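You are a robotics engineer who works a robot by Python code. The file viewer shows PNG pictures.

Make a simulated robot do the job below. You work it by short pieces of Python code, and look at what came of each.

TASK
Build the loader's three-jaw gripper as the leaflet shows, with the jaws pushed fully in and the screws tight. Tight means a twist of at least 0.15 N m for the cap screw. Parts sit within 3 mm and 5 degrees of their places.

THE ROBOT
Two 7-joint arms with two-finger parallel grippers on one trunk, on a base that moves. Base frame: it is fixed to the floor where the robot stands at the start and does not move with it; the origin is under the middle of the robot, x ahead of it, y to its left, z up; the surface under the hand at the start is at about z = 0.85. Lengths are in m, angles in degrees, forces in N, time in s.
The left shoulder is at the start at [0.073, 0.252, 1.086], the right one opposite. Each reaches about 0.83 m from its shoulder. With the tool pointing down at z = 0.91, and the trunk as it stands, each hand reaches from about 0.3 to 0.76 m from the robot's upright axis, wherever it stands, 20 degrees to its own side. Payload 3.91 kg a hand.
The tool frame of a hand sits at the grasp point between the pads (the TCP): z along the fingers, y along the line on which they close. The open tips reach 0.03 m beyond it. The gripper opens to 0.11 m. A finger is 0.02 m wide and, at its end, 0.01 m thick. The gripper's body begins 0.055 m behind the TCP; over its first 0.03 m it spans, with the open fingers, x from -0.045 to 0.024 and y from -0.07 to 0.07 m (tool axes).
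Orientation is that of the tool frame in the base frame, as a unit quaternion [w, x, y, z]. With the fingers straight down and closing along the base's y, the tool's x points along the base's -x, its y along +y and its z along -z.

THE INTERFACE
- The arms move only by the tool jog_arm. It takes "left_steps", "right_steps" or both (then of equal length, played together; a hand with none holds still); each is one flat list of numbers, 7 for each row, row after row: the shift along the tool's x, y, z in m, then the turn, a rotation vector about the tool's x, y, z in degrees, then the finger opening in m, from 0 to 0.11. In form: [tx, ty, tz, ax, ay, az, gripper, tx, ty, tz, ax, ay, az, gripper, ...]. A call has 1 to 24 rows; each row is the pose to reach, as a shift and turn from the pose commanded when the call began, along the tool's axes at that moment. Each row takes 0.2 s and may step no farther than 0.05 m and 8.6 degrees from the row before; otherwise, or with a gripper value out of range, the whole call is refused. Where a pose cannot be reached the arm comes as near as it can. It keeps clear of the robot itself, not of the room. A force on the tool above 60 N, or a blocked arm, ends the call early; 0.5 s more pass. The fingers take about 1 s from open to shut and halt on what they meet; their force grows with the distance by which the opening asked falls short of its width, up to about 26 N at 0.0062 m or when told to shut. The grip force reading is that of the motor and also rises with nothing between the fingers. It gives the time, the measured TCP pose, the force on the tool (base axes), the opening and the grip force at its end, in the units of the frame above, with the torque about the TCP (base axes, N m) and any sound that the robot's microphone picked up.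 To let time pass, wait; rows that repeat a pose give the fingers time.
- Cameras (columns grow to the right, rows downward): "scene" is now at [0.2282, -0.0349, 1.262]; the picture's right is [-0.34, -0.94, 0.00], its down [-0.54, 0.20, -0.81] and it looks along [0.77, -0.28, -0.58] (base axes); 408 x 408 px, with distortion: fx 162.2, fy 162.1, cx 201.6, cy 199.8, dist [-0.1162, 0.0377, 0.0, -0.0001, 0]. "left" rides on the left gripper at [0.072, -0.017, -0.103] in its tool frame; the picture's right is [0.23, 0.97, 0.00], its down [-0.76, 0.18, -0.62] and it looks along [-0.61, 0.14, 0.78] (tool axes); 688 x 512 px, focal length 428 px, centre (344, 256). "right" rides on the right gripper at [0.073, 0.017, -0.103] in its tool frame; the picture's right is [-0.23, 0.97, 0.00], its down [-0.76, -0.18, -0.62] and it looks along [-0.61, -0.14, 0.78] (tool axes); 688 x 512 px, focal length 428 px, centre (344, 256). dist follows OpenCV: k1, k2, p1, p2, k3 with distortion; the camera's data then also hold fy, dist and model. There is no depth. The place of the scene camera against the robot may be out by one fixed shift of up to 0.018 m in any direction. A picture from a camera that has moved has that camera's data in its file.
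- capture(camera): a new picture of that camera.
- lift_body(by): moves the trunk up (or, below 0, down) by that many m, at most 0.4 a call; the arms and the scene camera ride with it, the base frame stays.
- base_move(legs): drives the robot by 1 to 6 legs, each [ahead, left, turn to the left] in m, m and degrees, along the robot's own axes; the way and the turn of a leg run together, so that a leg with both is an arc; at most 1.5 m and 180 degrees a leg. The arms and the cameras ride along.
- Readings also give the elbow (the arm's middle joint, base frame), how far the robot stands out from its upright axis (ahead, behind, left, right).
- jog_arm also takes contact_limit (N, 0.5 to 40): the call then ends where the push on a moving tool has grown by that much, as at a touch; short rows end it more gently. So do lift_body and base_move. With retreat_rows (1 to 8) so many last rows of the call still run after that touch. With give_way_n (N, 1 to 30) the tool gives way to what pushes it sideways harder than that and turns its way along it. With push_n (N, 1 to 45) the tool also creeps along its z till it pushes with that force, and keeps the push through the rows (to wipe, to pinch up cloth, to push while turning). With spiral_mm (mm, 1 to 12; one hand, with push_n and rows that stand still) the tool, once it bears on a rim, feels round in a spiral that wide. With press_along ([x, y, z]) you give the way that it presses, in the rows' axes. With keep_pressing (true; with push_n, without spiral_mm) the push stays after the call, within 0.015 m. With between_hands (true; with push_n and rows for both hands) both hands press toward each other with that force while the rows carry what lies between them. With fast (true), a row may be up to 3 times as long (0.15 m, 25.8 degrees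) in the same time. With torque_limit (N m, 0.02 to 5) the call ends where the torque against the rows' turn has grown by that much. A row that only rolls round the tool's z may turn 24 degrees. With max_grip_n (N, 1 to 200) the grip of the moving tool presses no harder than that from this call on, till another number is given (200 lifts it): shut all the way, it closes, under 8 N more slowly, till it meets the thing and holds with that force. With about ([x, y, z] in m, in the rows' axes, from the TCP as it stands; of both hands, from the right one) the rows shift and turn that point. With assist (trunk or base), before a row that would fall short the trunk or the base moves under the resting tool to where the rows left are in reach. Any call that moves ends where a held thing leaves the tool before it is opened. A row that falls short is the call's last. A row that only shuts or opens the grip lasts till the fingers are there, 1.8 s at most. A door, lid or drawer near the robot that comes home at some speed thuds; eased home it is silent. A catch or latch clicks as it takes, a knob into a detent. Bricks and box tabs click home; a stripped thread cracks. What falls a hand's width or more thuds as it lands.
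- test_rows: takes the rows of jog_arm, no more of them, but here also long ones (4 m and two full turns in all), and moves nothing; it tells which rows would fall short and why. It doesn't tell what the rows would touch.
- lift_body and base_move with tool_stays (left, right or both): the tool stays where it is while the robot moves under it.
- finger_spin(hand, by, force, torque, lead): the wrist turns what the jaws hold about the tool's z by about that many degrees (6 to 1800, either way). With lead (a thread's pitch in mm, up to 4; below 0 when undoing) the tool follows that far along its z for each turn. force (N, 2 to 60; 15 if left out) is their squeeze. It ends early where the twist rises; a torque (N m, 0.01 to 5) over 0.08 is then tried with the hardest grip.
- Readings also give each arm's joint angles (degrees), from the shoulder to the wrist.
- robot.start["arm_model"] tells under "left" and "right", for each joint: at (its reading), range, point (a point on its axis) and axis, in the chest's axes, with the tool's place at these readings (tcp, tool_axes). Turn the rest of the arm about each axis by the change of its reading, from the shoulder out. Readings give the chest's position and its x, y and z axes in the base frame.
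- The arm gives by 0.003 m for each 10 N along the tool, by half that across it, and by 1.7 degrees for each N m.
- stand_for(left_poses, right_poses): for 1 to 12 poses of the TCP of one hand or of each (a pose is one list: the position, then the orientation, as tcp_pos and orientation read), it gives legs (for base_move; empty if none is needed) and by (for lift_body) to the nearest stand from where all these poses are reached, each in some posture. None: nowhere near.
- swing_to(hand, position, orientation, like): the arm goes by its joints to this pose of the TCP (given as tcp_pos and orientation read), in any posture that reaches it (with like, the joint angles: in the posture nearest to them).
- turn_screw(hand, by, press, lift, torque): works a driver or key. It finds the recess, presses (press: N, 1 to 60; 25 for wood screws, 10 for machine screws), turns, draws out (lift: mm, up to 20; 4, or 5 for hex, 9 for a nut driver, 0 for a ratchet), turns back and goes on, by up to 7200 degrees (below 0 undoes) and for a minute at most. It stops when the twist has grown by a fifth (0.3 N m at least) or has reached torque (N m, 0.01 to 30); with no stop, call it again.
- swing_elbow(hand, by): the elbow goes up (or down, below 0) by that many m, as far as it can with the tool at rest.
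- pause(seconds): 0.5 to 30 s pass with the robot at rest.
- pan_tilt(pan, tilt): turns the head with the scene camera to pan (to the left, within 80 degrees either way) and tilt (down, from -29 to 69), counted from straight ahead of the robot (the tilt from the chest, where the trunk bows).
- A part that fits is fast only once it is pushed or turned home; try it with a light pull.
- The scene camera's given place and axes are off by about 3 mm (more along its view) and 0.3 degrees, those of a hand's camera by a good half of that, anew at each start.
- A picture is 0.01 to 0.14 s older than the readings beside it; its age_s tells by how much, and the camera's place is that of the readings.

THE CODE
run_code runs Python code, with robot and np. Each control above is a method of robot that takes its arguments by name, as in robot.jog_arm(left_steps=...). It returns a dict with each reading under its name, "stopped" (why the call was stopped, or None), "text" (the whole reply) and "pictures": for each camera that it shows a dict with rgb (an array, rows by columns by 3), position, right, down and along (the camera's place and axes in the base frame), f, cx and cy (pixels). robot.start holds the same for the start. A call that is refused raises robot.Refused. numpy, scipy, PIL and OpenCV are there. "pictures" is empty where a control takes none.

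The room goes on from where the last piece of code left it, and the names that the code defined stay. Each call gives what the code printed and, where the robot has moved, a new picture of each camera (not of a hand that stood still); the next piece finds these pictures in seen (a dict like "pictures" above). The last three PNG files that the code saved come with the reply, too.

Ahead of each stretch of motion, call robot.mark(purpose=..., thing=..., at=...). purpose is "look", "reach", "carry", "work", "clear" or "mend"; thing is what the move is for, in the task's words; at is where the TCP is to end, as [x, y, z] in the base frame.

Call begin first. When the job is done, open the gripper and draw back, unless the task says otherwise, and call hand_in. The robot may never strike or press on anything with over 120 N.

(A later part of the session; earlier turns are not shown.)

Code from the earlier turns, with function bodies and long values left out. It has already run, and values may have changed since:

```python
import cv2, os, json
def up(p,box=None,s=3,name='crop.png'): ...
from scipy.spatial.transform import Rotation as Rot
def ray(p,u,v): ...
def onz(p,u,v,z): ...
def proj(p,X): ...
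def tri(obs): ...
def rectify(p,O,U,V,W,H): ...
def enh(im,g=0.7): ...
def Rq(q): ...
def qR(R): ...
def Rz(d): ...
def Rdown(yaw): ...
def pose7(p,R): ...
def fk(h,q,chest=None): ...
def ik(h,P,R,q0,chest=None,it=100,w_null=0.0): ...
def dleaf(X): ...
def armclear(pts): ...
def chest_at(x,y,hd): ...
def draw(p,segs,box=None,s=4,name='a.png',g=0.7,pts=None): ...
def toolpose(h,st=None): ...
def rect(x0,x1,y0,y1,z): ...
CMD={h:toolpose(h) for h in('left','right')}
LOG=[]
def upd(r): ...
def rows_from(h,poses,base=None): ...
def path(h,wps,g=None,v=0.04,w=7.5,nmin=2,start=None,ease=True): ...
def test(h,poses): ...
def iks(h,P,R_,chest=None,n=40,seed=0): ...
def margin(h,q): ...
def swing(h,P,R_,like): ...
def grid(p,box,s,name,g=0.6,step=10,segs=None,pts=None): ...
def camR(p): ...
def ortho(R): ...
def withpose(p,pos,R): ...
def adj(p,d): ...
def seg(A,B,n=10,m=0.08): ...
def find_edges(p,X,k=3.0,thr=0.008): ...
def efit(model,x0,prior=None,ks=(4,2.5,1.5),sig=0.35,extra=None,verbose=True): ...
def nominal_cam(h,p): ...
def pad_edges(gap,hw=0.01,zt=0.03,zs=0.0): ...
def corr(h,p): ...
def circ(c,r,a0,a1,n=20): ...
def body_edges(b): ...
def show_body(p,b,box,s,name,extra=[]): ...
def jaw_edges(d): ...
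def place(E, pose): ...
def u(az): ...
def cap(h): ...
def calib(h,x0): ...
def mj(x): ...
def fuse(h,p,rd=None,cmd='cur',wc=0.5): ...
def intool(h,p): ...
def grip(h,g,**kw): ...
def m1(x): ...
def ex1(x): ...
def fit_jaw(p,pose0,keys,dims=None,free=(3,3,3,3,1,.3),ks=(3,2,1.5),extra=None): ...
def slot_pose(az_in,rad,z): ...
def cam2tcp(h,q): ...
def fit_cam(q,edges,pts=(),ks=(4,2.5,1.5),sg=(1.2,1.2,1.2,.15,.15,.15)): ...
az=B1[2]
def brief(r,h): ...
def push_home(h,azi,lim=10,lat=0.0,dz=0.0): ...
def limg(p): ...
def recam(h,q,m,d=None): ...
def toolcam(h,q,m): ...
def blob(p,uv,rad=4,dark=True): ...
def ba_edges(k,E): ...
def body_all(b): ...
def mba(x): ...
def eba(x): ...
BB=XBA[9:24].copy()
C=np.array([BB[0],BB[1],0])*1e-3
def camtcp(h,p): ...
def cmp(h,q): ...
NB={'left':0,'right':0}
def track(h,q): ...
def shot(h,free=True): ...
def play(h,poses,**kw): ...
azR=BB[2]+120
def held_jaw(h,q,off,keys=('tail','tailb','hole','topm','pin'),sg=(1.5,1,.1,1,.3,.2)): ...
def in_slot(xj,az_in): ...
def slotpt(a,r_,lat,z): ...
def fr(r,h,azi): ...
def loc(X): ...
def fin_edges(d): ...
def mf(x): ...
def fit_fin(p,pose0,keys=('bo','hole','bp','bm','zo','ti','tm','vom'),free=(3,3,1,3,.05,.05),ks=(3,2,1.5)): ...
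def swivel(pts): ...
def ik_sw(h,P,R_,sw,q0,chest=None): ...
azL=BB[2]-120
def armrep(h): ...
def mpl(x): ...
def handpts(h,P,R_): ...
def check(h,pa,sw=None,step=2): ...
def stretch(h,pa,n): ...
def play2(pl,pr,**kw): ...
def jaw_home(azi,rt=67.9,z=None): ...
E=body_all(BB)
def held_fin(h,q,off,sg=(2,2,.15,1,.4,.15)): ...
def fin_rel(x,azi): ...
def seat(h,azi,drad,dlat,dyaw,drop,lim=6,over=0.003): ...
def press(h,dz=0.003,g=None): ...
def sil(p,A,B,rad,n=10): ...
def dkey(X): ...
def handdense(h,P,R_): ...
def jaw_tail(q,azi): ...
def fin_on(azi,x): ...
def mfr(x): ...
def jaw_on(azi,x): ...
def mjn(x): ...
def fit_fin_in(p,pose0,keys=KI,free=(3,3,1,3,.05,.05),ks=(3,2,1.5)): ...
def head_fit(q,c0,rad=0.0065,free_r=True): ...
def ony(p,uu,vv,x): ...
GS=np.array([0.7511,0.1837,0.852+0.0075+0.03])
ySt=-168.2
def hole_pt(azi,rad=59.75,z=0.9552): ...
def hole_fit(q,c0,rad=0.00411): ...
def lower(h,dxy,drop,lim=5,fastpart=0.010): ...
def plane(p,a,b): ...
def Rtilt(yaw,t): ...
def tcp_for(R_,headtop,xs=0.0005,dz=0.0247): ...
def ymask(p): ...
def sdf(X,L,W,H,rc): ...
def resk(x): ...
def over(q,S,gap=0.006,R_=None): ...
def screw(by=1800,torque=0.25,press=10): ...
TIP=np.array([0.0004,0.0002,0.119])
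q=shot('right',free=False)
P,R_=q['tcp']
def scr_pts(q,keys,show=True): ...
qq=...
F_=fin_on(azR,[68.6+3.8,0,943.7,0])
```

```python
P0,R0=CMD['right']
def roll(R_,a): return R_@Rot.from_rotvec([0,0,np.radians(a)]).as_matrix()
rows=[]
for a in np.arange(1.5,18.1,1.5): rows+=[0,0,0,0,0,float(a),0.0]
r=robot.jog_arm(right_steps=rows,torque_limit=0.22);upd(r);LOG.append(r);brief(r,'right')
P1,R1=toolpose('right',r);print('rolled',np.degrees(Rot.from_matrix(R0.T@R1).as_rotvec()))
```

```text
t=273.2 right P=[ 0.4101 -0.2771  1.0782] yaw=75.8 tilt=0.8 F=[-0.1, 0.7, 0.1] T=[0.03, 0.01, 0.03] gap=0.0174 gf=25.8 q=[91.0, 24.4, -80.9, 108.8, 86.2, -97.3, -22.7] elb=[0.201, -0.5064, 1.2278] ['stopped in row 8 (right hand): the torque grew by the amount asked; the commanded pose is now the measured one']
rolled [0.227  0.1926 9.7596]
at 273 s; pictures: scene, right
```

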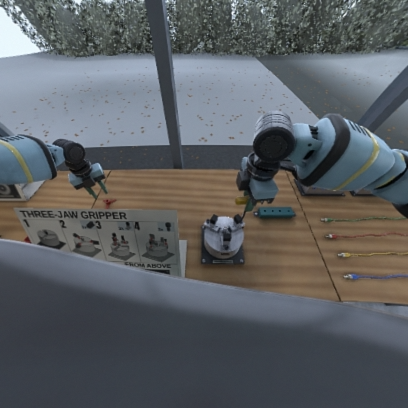

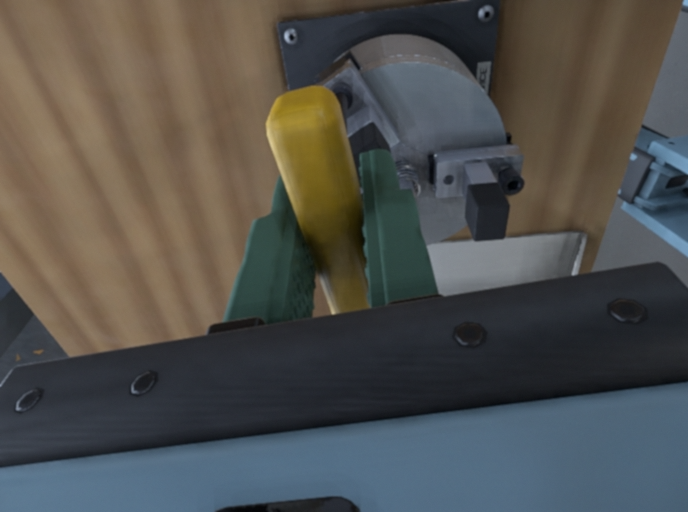

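```python
TIP=np.array([0.0007,0.0003,0.119])
P0,R0=toolpose('right');CMD['right']=(P0,R0);NB['right']=0
robot.mark(purpose='work',thing='right-hand jaw',at=[float(x) for x in P0+0.0048*u(azR)])
R1=roll(R0,-4)
r=play('right',[(P0+s*u(azR),roll(R0,a),0.0) for s,a in((0.002,-2),(0.004,-4),(0.0048,-4))])
q=shot('right',free=False);r54=q
for k in E['scr']: print(k,np.round(proj(q,E['scr'][k]),1))
def anchor(q,arcs,keys,zoom=7):
    pts=[]
    for k in keys:
        c=proj(q,E['scr'][k]);g=cv2.GaussianBlur(q['rgb'].astype(np.float32).mean(2),(0,0),1.0)
        x0,y0=int(round(c[0])),int(round(c[1]));w=g[y0-4:y0+5,x0-4:x0+5];j,i=np.unravel_index(np.argmin(w),w.shape);X,Y=x0-4+i,y0-4+j
        dx=0.5*(g[Y,X-1]-g[Y,X+1])/(g[Y,X-1]-2*g[Y,X]+g[Y,X+1]);dy=0.5*(g[Y-1,X]-g[Y+1,X])/(g[Y-1,X]-2*g[Y,X]+g[Y+1,X])
        print(k,np.round(c,1),np.round([X+dx,Y+dy],1));pts.append((E['scr'][k],np.array([X+dx,Y+dy])))
    return fit_cam(q,arcs,pts=pts)
rimc=lambda a,b,n=24:circ(np.r_[C[:2],0.9396],0.064,a,b,n)
basec=lambda a,b,n=24:circ(np.r_[C[:2],BB[12]*1e-3],0.064,a,b,n)
qq=anchor(q,[rimc(-172,-100),basec(-150,-70)],['FR','NR'])
F_=fin_on(azR,[68.6,0,943.7,0])
grid(qq,(290,35,410,150),8,'c.png',g=0.5,segs=[F_[k] for k in('bo','bp','bm','go')]+[rimc(-172,-100)])
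```

```text
t=274.0 right P=[ 0.4073 -0.2727  1.0786] yaw=79.6 tilt=0.6 F=[0.7, 0.1, -0.5] T=[-0.15, -0.01, 0.0] gap=0.0174 gf=26.1 q=[91.2, 23.8, -81.1, 109.2, 85.9, -97.4, -25.5] elb=[0.205, -0.506, 1.2254] []
NR [483.8  20.1]
NL [458.4 191.3]
FR [288.7  28. ]
FL [306.7 195.5]
FR [288.7  28. ] [289.9  28.6]
NR [483.8  20.1] [485.7  20.6]
edge res: -0.0/21 -0.0/24
cam [-0.0525 -0.0523  0.4793  0.0425 -0.1073 -0.0943] [0.5574 0.3143 0.5835 0.0628 0.1031 0.0845]
at 274 s; pictures: scene, right, c.png
```

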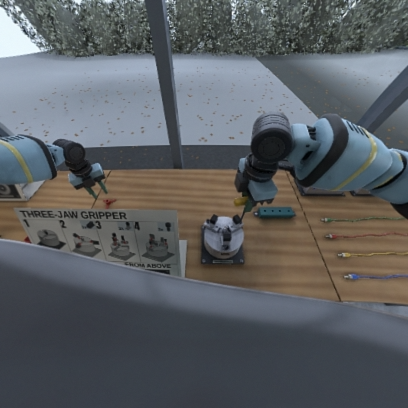

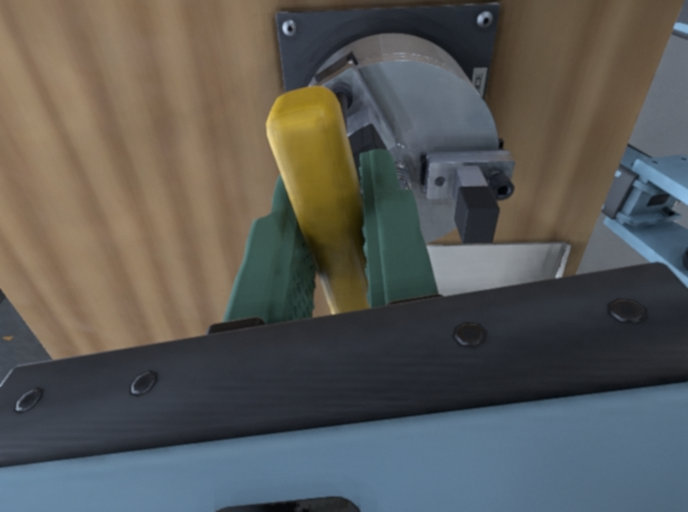

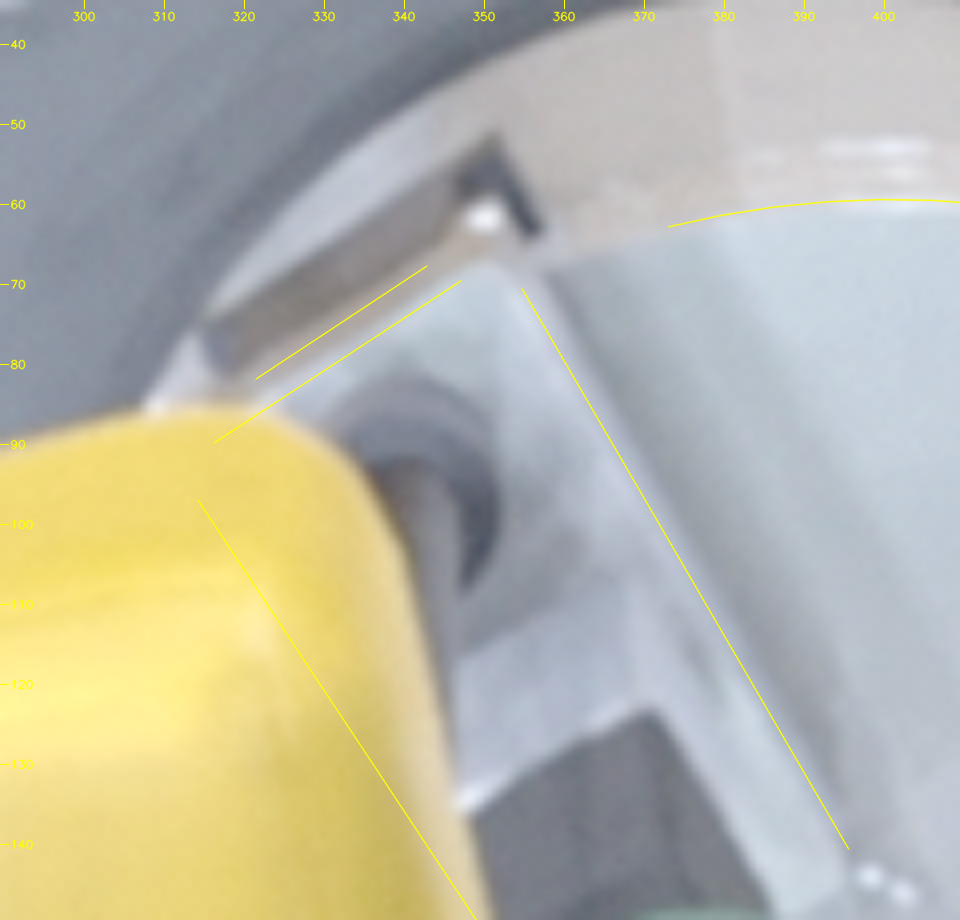

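```python
P0,R0=CMD['right']
def arc(a0,a1,rad,z,n): return [np.r_[C[:2],z]+rad*u(a) for a in np.linspace(a0,a1,n)]
SN=hole_pt(az,59.4,0.9705);Rn=Rdown(70)
Pn=SN+[0,0,0.0055]-Rn@TIP
st=(P0+[0,0,0.011]-0.0003*u(azR),R0)
pr=[(P0+[0,0,0.004]-0.0003*u(azR),R0,0.0),(st[0],R0,0.0)]
pr+=path('right',[(p,Rdown(y)) for p,y in zip(arc(-98,-184,0.066,1.102,4),(78,76,73,71))]+[(Pn,Rn)],start=st,v=0.03)
for p in pr: print(np.round(p[0],4),round(np.linalg.norm((p[0]-C)[:2]),4))
robot.mark(purpose='carry',thing='hex key',at=[float(x) for x in Pn])
r=play('right',pr)
q=shot('right');r55=q;print(q['tcp'][0])
grid(q,(320,65,370,115),14,'a.png',g=0.45)
```

```text
[ 0.4094 -0.2727  1.0822] 0.0592
[ 0.4094 -0.2727  1.0892] 0.0592
[ 0.3963 -0.279   1.1008] 0.065
[ 0.3698 -0.2724  1.102 ] 0.0658
[ 0.3475 -0.254   1.102 ] 0.0664
[ 0.3369 -0.2276  1.102 ] 0.0651
[ 0.3378 -0.2008  1.0999] 0.0642
[ 0.3457 -0.1921  1.095 ] 0.0591
t=276.0 right P=[ 0.3442 -0.1937  1.0948] yaw=70.0 tilt=0.2 F=[0.9, 0.0, -0.2] T=[-0.01, 0.01, 0.0] gap=0.0174 gf=26.2 q=[92.1, 17.1, -80.1, 121.9, 90.1, -100.0, 3.9] elb=[0.2337, -0.4742, 1.2305] []
[ 0.3444 -0.1934  1.0949]
at 276 s; pictures: scene, right, a.png
```

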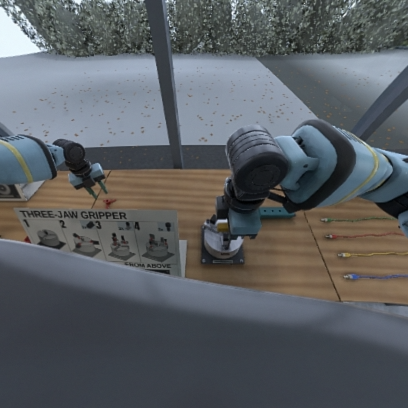

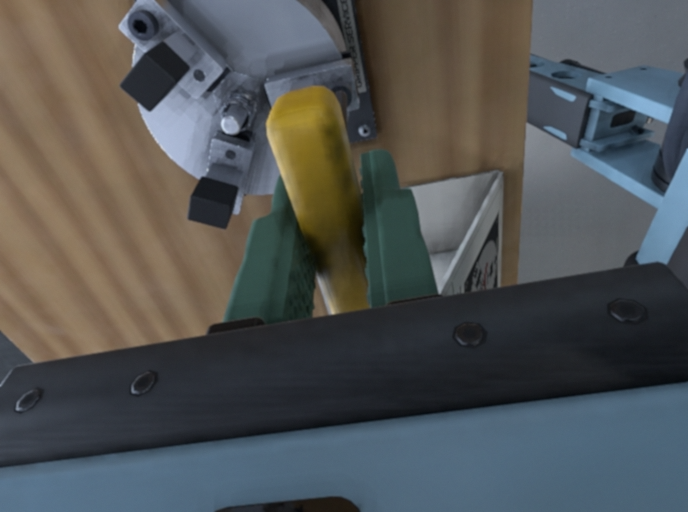

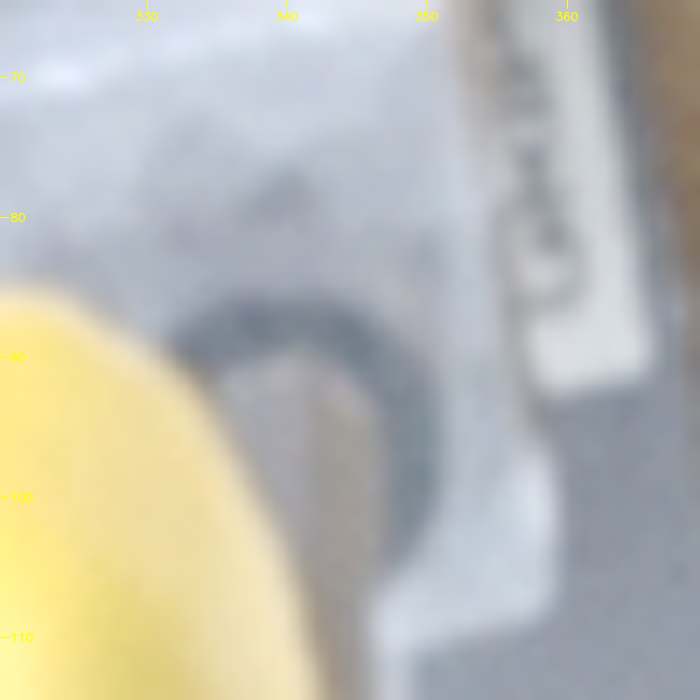

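```python
qi=intool('right',q)
def aim(qi,tip_px,sock_px,gap):
    t=onz(qi,*tip_px,0.119);s=onz(qi,*sock_px,0.119+gap);print('tip',t*1e3,'offset',(s-t)*1e3);return np.r_[(s-t)[:2],0]
d=aim(qi,(340.6,96.2),(340.2,96.9),0.0055)
P0,R0=CMD['right']
robot.mark(purpose='work',thing='second cap screw',at=[0.345,-0.1925,1.08])
r=play('right',[(P0+R0@d*0.95,R0,0.0)])
r=screw(by=2160)
q=shot('right',free=False);r56=q
P,R_=q['tcp'];print(P,P+R_@TIP,np.degrees(R_[:2,2]))
```

```text
tip [  1.2719   0.3611 119.    ] offset [-2.0536 -0.737   5.5   ]
t=276.5 right P=[ 0.3466 -0.1912  1.0943] yaw=70.0 tilt=0.2 F=[-0.5, -0.3, -0.4] T=[-0.01, 0.01, 0.0] gap=0.0174 gf=26.4 q=[92.1, 16.7, -80.2, 121.5, 90.0, -100.0, 3.9] elb=[0.2345, -0.472, 1.232] []
t=339.7 right P=[ 0.3434 -0.1937  1.0896] yaw=-57.4 tilt=0.7 F=[0.0, -0.2, -0.3] T=[0.01, -0.02, 0.0] gap=0.0174 gf=25.6 q=[88.5, 16.2, -77.4, 122.4, 87.2, -103.8, 131.7] elb=[0.2344, -0.4735, 1.2121] ['turned: 736.0']
[ 0.3443 -0.1932  1.0902] [ 0.3448 -0.1939  0.9712] [ 0.3125 -0.6645]
at 340 s; pictures: scene, right
```

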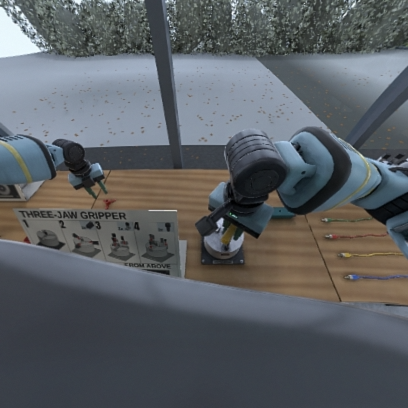

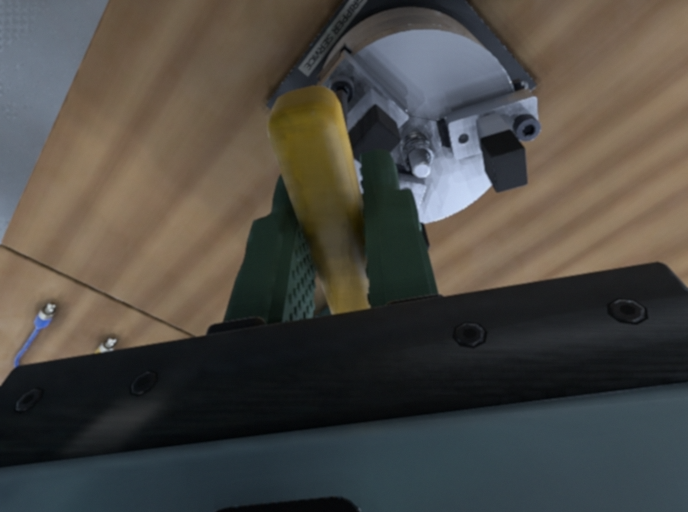

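```python
grid(q,(320,65,370,115),14,'b.png',g=0.45)
r=screw(by=2160)
q=shot('right',free=False);r57=q
P,R_=q['tcp'];print(P,P+R_@TIP,np.degrees(R_[:2,2]))
grid(q,(300,45,390,135),8,'a.png',g=0.45)
```

```text
t=381.9 right P=[ 0.3444 -0.192   1.0778] yaw=66.3 tilt=0.6 F=[0.0, -0.2, 0.7] T=[0.03, 0.01, 0.0] gap=0.0174 gf=26.3 q=[89.5, 17.3, -80.2, 122.6, 86.8, -99.9, 7.5] elb=[0.2303, -0.4776, 1.2102] ['turned: 832.0', 'stopped: the twist has grown']
[ 0.345  -0.1915  1.0775] [ 0.345  -0.1909  0.9585] [0.267  0.5494]
at 382 s; pictures: scene, right, b.png, a.png
```

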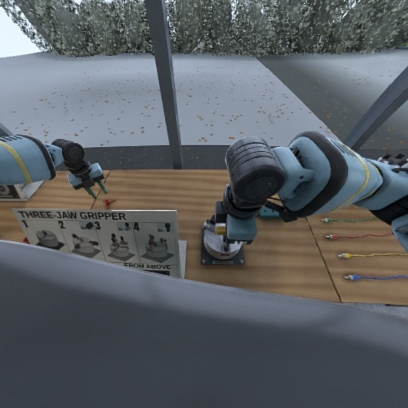

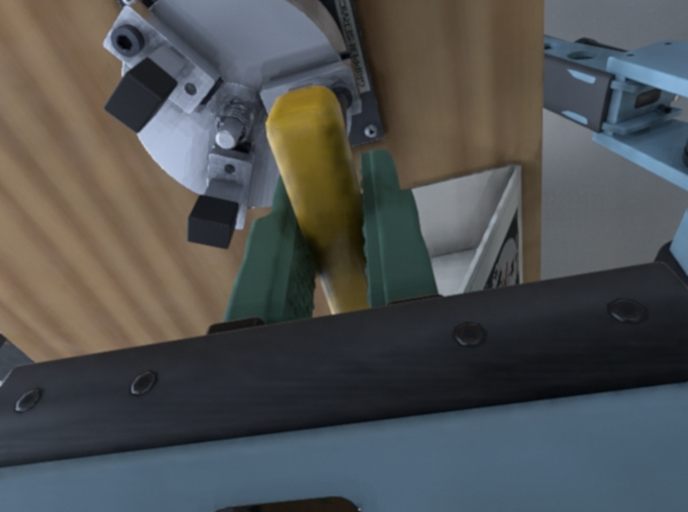

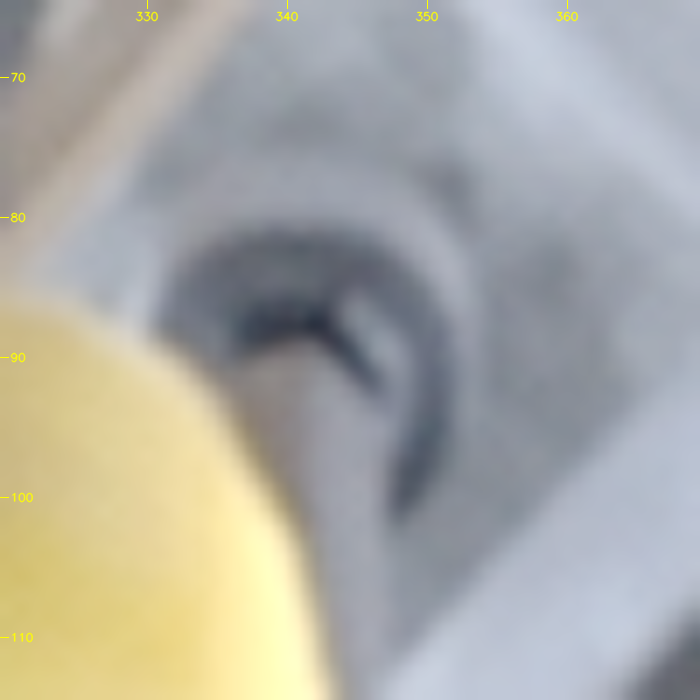

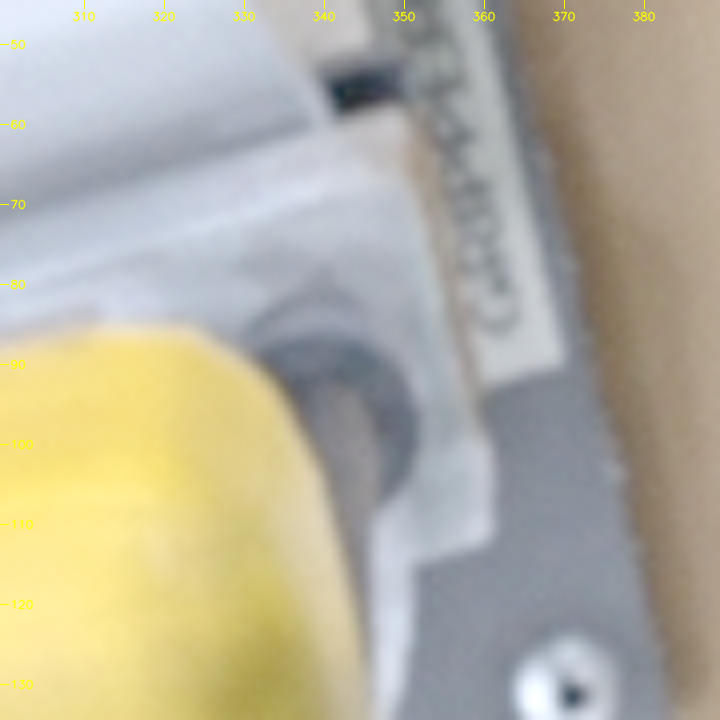

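```python
def proof():
    P0,R0=CMD['right'];rows=[]
    for a in np.arange(1.5,21.1,1.5): rows+=[0,0,0,0,0,float(a),0.0]
    r=robot.jog_arm(right_steps=rows,torque_limit=0.22);upd(r);LOG.append(r);brief(r,'right')
    P1,R1=toolpose('right',r);print('rolled',np.degrees(Rot.from_matrix(R0.T@R1).as_rotvec()));CMD['right']=(P1,R1);NB['right']=0
proof()
q=shot('right',free=False);r58=q
qq=anchor(q,[rimc(-50,0),rimc(175,230)],['NL'])
segs=[rimc(-50,0),rimc(175,230)]
for a in(az,azR,azL):
    F_=fin_on(a,[68.6,0,943.7,0]);segs+=[F_[k] for k in('bo','bi','bp','bm','pinh')]
grid(qq,(90,0,400,270),4,'a.png',g=0.5,segs=segs)
```

```text
t=383.0 right P=[ 0.3466 -0.1928  1.0775] yaw=63.5 tilt=0.6 F=[-0.4, 0.3, -2.2] T=[0.04, 0.01, 0.02] gap=0.0174 gf=25.6 q=[92.5, 17.7, -83.0, 122.2, 88.6, -96.7, 10.1] elb=[0.2282, -0.4781, 1.2309] ['stopped in row 4 (right hand): the torque grew by the amount asked; the commanded pose is now the measured one']
rolled [-0.3024  0.0691  2.8323]
NL [375.  129.6] [374.4 129.9]
edge res: -0.1/14 0.0/13
cam [ 1.0188 -0.4535  0.0837 -0.0137 -0.0627  0.0404] [0.5494 0.6101 0.2749 0.1123 0.1068 0.1272]
at 383 s; pictures: scene, a.png
```

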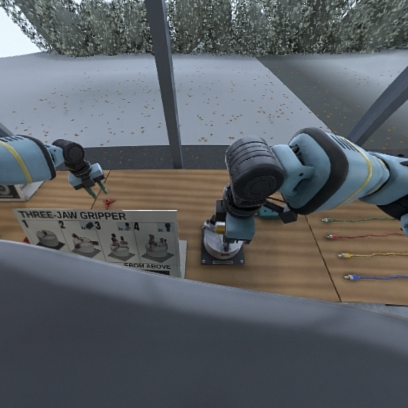

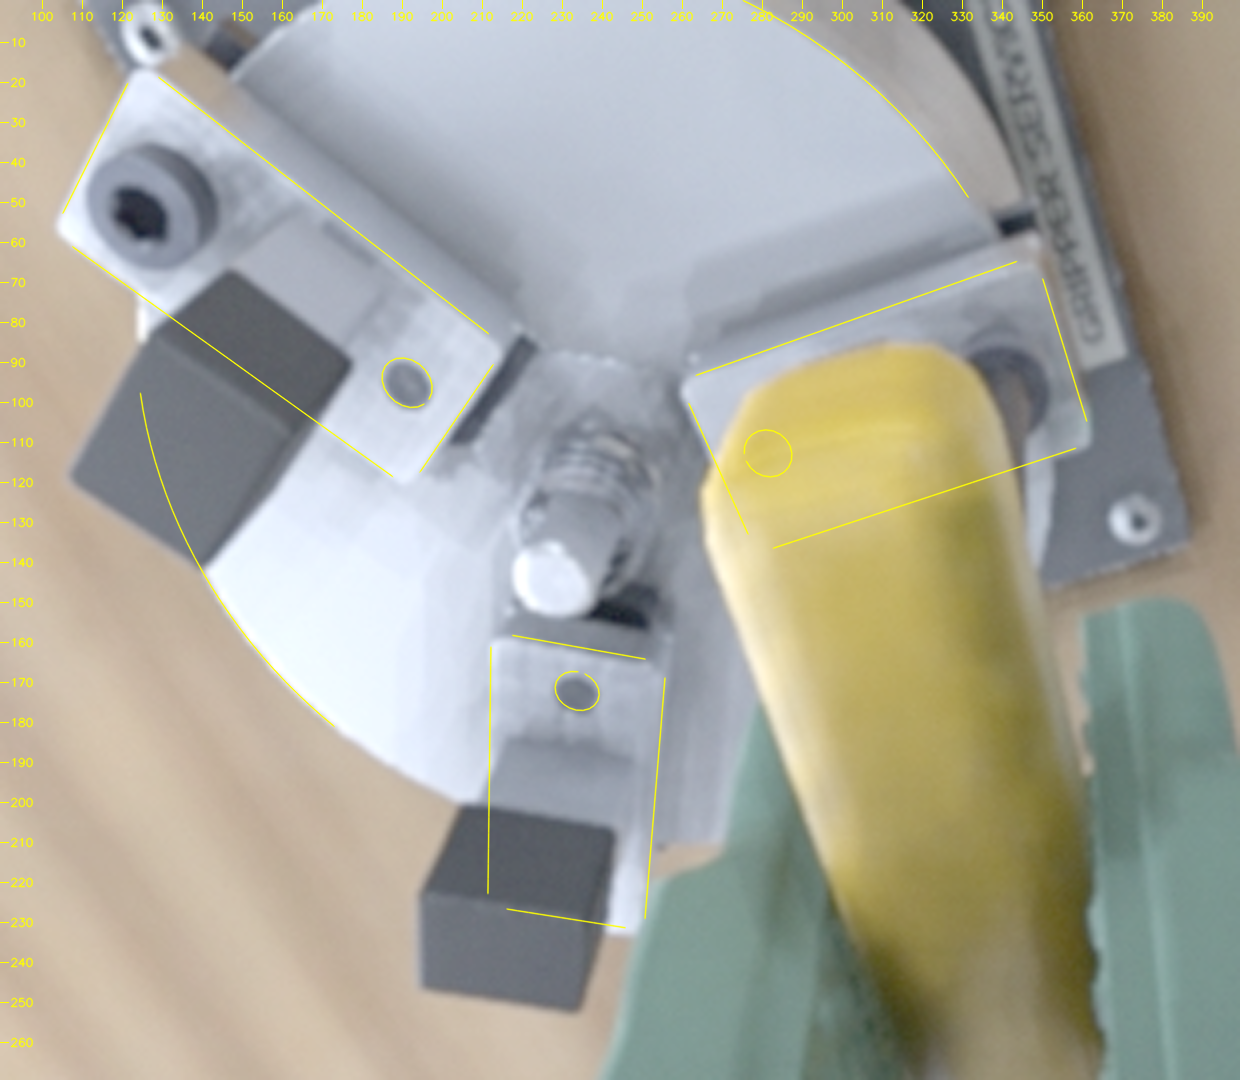

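```python
P0,R0=CMD['right'];P0=q['tcp'][0]*0.5+P0*0.5
SL=hole_pt(azL,59.75,0.970);Rn=Rdown(92)
Pn=SL+[0,0,0.0055]-Rn@TIP
P0=CMD['right'][0]
st=(P0+[0,0,0.012],roll(R0,-2))
pr=[(P0+[0,0,0.004],roll(R0,-2),0.0),(st[0],st[1],0.0)]
pr+=path('right',[(np.r_[C[:2],1.101]+rad*u(a),Rdown(y)) for a,rad,y in((143,.060,68),(122,.052,73),(98.7,.048,78),(75,.052,83),(54,.060,88))]+[(Pn,Rn)],start=st,v=0.022)
for p in pr:
    d=(p[0]-C)[:2];print(np.round(p[0],4),round(np.linalg.norm(d),4),round(np.degrees(np.arctan2(d[1],d[0]))))
check('right',pr)
robot.mark(purpose='carry',thing='hex key',at=[float(x) for x in Pn])
r=play('right',pr)
q=shot('right');r59=q;print(q['tcp'][0],Pn)
grid(q,(320,65,370,115),14,'a.png',g=0.45)
```

```text
[ 0.3466 -0.1928  1.0815] 0.058 158
[ 0.3466 -0.1928  1.0895] 0.058 158
[ 0.3494 -0.1826  1.0988] 0.0601 148
[ 0.3635 -0.1726  1.101 ] 0.0557 132
[ 0.384 -0.168  1.101] 0.049 110
[ 0.4042 -0.1648  1.101 ] 0.0494 86
[ 0.4249 -0.1643  1.101 ] 0.0554 64
[ 0.4424 -0.1696  1.0988] 0.0612 47
[ 0.4475 -0.1761  1.0945] 0.0604 39
arm axis to leaflet [0.21  0.218 0.204 0.199 0.2  ] 
hand to leaflet [0.093 0.091 0.067 0.059 0.066] 
j7 [  8.   8.  -5. -20. -32.]
t=385.3 right P=[ 0.4457 -0.1747  1.0936] yaw=91.9 tilt=0.1 F=[0.6, 0.5, -1.5] T=[0.0, -0.01, 0.01] gap=0.0174 gf=26.0 q=[95.0, 6.3, -82.3, 97.8, 88.2, -97.7, -31.3] elb=[0.2764, -0.4292, 1.2423] []
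[ 0.4469 -0.1751  1.0937] [ 0.4475 -0.1761  1.0945]
at 385 s; pictures: scene, right, a.png
```

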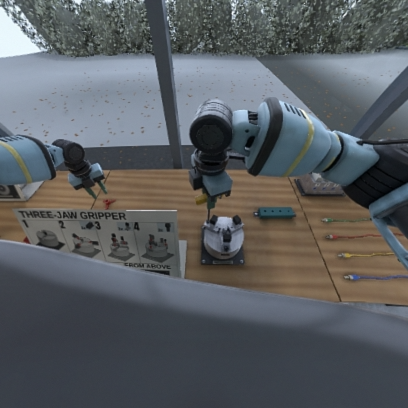

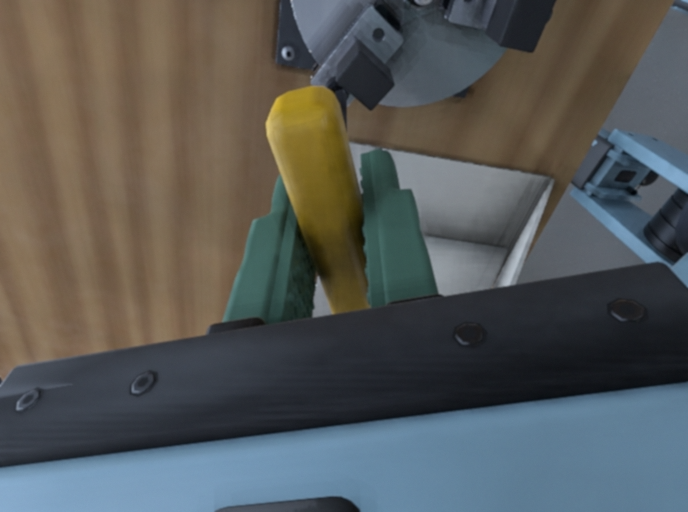

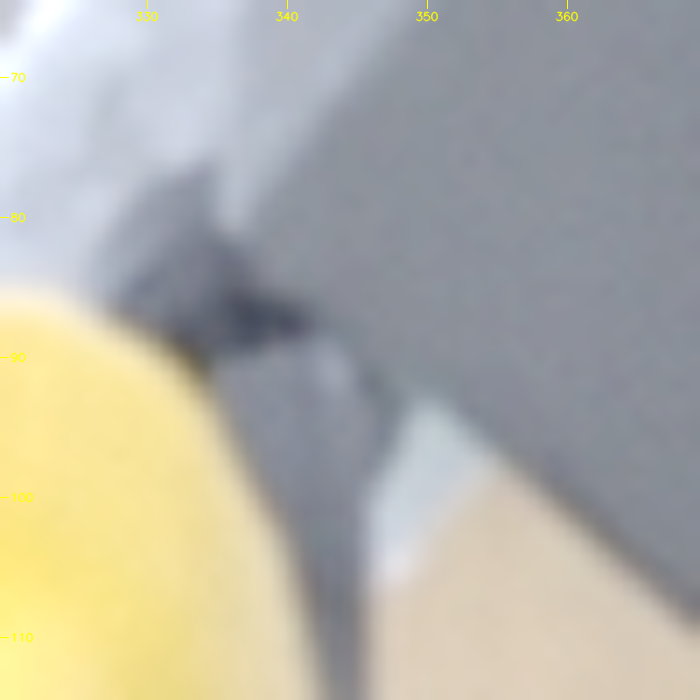

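```python
qi=intool('right',q)
d=aim(qi,(339.4,95.7),(337.7,91.4),0.0055)
P0,R0=CMD['right']
robot.mark(purpose='work',thing='third cap screw',at=[0.447,-0.177,1.08])
r=play('right',[(P0+R0@d,R0,0.0)])
r=screw(by=2160)
q=shot('right',free=False);r60=q
P,R_=q['tcp'];print(P,P+R_@TIP,np.degrees(R_[:2,2]))
grid(q,(300,45,390,135),8,'a.png',g=0.45)
```

```text
tip [  1.6577  -0.1803 119.    ] offset [ 0.6168 -0.8104  5.5   ]
t=385.9 right P=[ 0.4468 -0.176   1.0942] yaw=91.9 tilt=0.1 F=[0.2, 0.5, -1.0] T=[0.01, 0.02, -0.02] gap=0.0174 gf=26.3 q=[95.0, 6.3, -82.3, 97.6, 88.2, -97.7, -31.4] elb=[0.2764, -0.4292, 1.2423] []
t=446.0 right P=[ 0.4482 -0.1764  1.0921] yaw=-78.0 tilt=1.5 F=[0.4, 0.3, -0.3] T=[0.0, -0.02, 0.01] gap=0.0174 gf=26.0 q=[84.5, 3.6, -71.7, 97.7, 77.6, -109.8, 137.2] elb=[0.2718, -0.4093, 1.1903] ['turned: 381.0']
[ 0.4481 -0.1765  1.0924] [ 0.4484 -0.1787  0.9734] [ 0.107  -1.3847]
at 446 s; pictures: scene, right, a.png
```

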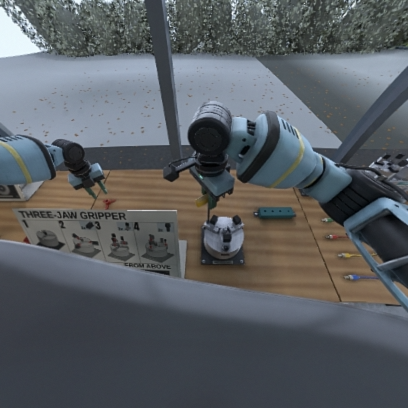

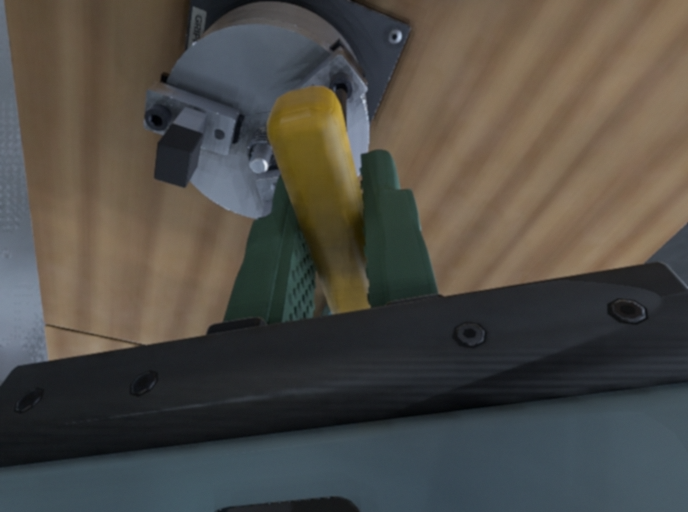

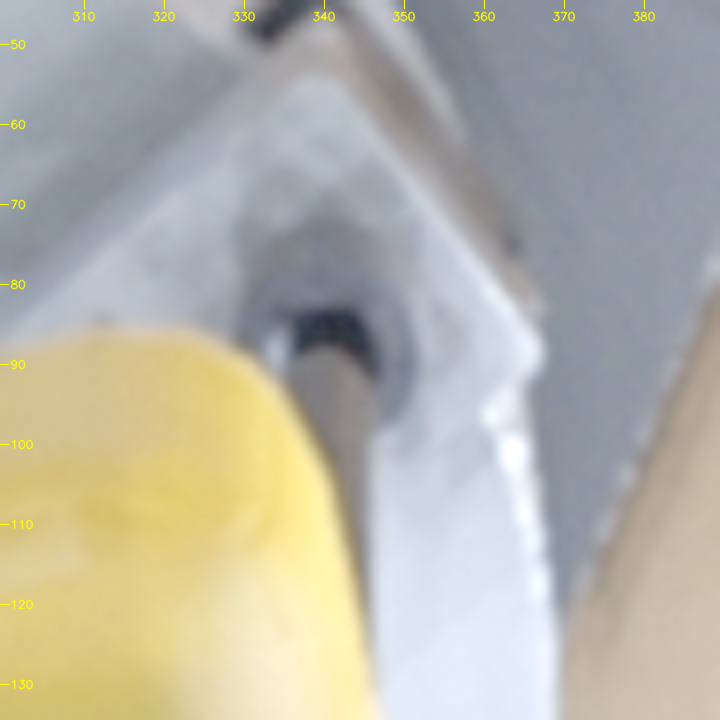

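```python
def upright(q):
    P0,R0=CMD['right'];Rm=q['tcp'][1]
    ax=np.cross(Rm[:,2],[0,0,-1]);dR=Rot.from_rotvec(ax).as_matrix()
    tip=P0+R0@TIP;R1=dR@R0
    return play('right',[(tip-R1@TIP,R1,0.0)])
qi=intool('right',q);aim(qi,(339.7,94.4),(340.0,89.0),0.006)
TIP=np.array([0.0018,0.0,0.119])
r=upright(q)
r=screw(by=2160)
q=shot('right',free=False);r61=q
P,R_=q['tcp'];print(P,P+R_@TIP,np.degrees(R_[:2,2]))
grid(q,(300,45,390,135),8,'a.png',g=0.45)
```

```text
tip [  2.261    0.1223 119.    ] offset [0.7808 0.3028 6.    ]
t=446.7 right P=[ 0.4469 -0.1802  1.092 ] yaw=-77.8 tilt=0.4 F=[0.0, 0.9, -1.1] T=[0.01, 0.0, 0.0] gap=0.0174 gf=26.1 q=[79.6, 2.9, -66.3, 98.0, 73.7, -113.8, 135.0] elb=[0.2684, -0.4062, 1.1643] []
t=507.9 right P=[ 0.4475 -0.1782  1.0886] yaw=-76.8 tilt=1.1 F=[0.2, 0.5, 0.3] T=[0.02, 0.0, 0.01] gap=0.0174 gf=25.8 q=[84.3, 4.0, -71.9, 97.7, 77.6, -109.2, 135.6] elb=[0.2732, -0.4112, 1.187] ['turned: 441.0']
[ 0.4479 -0.1788  1.0891] [ 0.4477 -0.1791  0.9701] [ 0.0959 -1.0114]
at 508 s; pictures: scene, a.png
```

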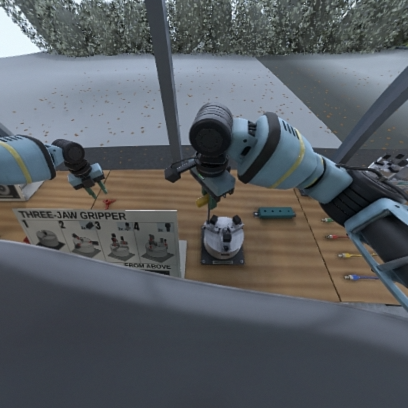

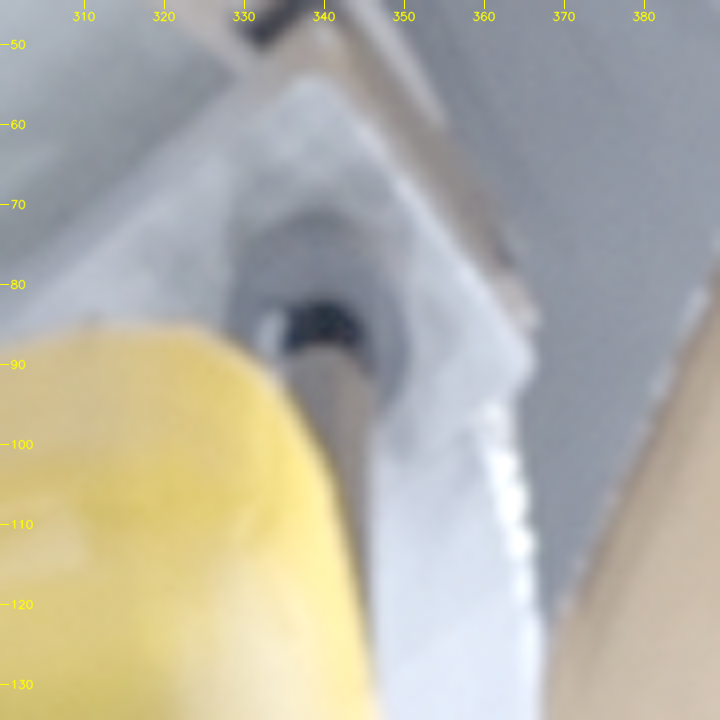

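```python
r=screw(by=2160)
q=shot('right',free=False);r62=q
P,R_=q['tcp'];print(P,P+R_@TIP,np.degrees(R_[:2,2]))
grid(q,(300,45,390,135),8,'a.png',g=0.45)
```

```text
t=528.8 right P=[ 0.4464 -0.1773  1.0768] yaw=61.2 tilt=1.4 F=[0.3, 0.3, -0.5] T=[0.04, 0.0, 0.0] gap=0.0174 gf=26.0 q=[91.6, 7.1, -81.2, 99.0, 84.5, -97.5, -0.8] elb=[0.268, -0.4297, 1.2225] ['turned: 322.0', 'stopped: the twist has grown']
[ 0.4477 -0.177   1.0775] [ 0.4487 -0.1766  0.9585] [0.902  0.9825]
at 529 s; pictures: scene, right, a.png
```

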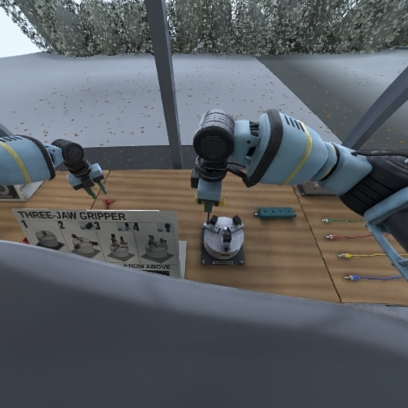

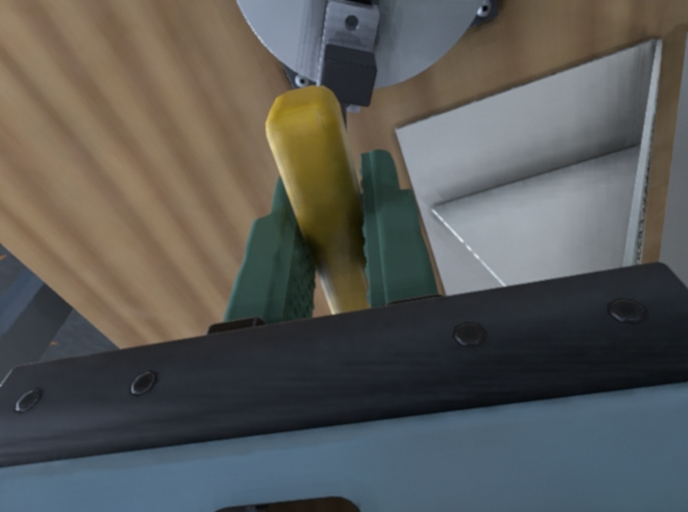

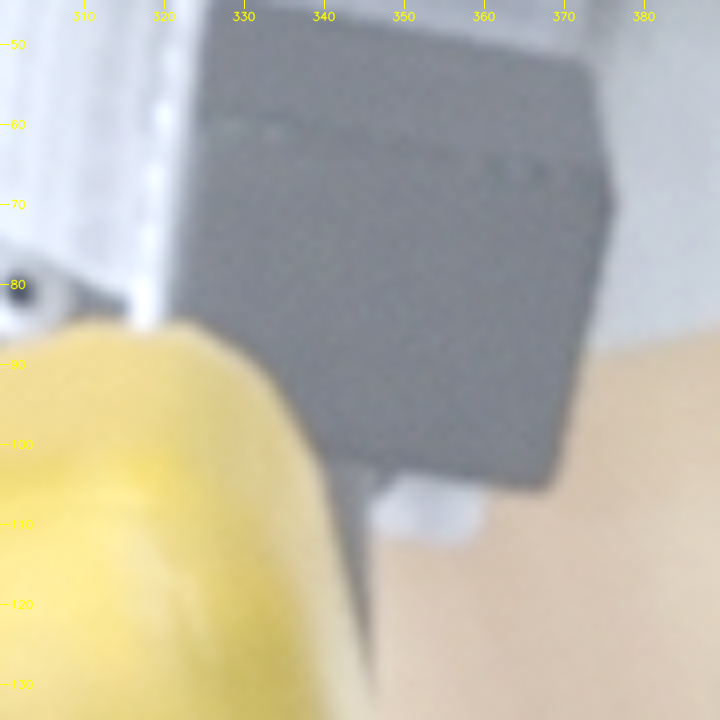

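```python
proof()
q=shot('right',free=False);r63=q
qq=anchor(q,[rimc(-45,15),rimc(60,110)],['FL'])
segs=[rimc(-45,15),rimc(60,110)]
for a in(azL,):
    F_=fin_on(a,[68.6,0,943.7,0]);segs+=[F_[k] for k in('bo','bi','bp','bm','pinh','to','ti','tp','tm')]
grid(qq,(220,0,510,140),4,'a.png',g=0.5,segs=segs)
```

```text
t=530.1 right P=[ 0.4464 -0.1769  1.0768] yaw=56.7 tilt=1.4 F=[0.0, 0.3, -0.6] T=[-0.02, 0.0, 0.03] gap=0.0174 gf=25.9 q=[91.4, 7.0, -81.1, 99.0, 84.2, -97.7, 3.8] elb=[0.2708, -0.4306, 1.2233] ['stopped in row 5 (right hand): the torque grew by the amount asked; the commanded pose is now the measured one']
rolled [0.1519 0.0728 4.4609]
FL [306.   83.6] [305.9  83.8]
edge res: -0.0/16 0.0/24
cam [ 1.0852  0.4647  0.1625  0.0548 -0.1623  0.1362] [0.5454 0.4174 0.567  0.1077 0.104  0.136 ]
at 530 s; pictures: scene, right, a.png
```

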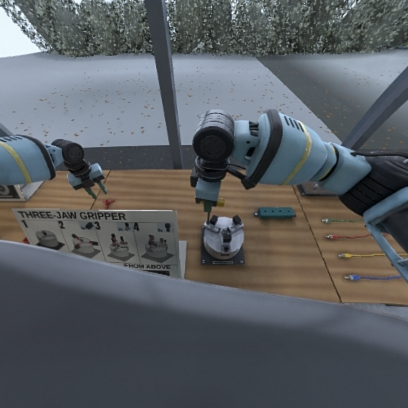

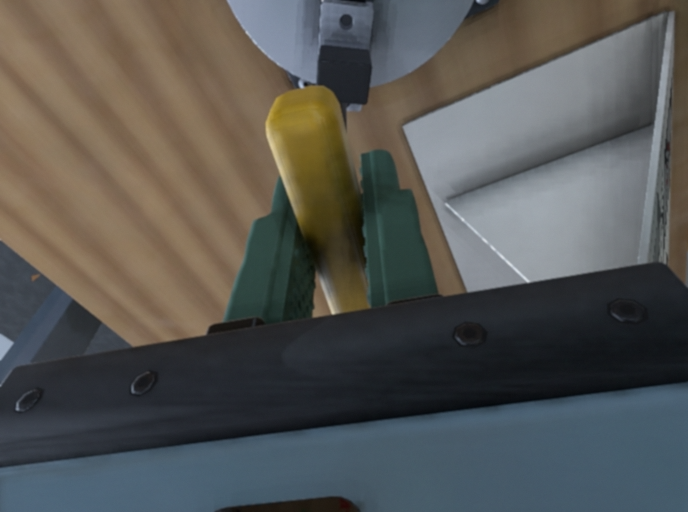

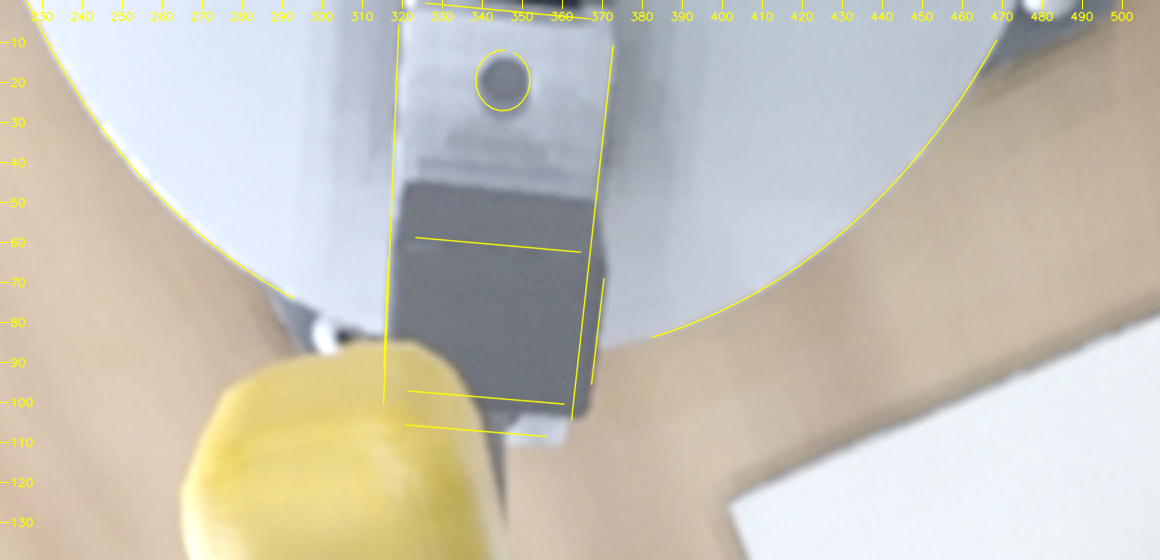

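```python
ql=shot('left');l23=ql;print(ql['tcp'][0],CMD['left'][0],GS,ySt);armrep('left')
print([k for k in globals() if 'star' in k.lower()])
Sc=np.array([0.7511,0.1837,0.872])
grid(ql,(240,20,460,240),5,'a.png',g=0.6,segs=[circ(Sc,0.010,0,360,30)]+[seg(np.r_[Sc[:2],0.857],np.r_[Sc[:2],0.857]+0.033*u(41.8+120*k),2,0) for k in range(3)])
```

```text
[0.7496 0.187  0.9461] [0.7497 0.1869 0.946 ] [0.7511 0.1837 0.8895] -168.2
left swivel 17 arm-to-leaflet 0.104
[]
at 530 s; pictures: a.png
```

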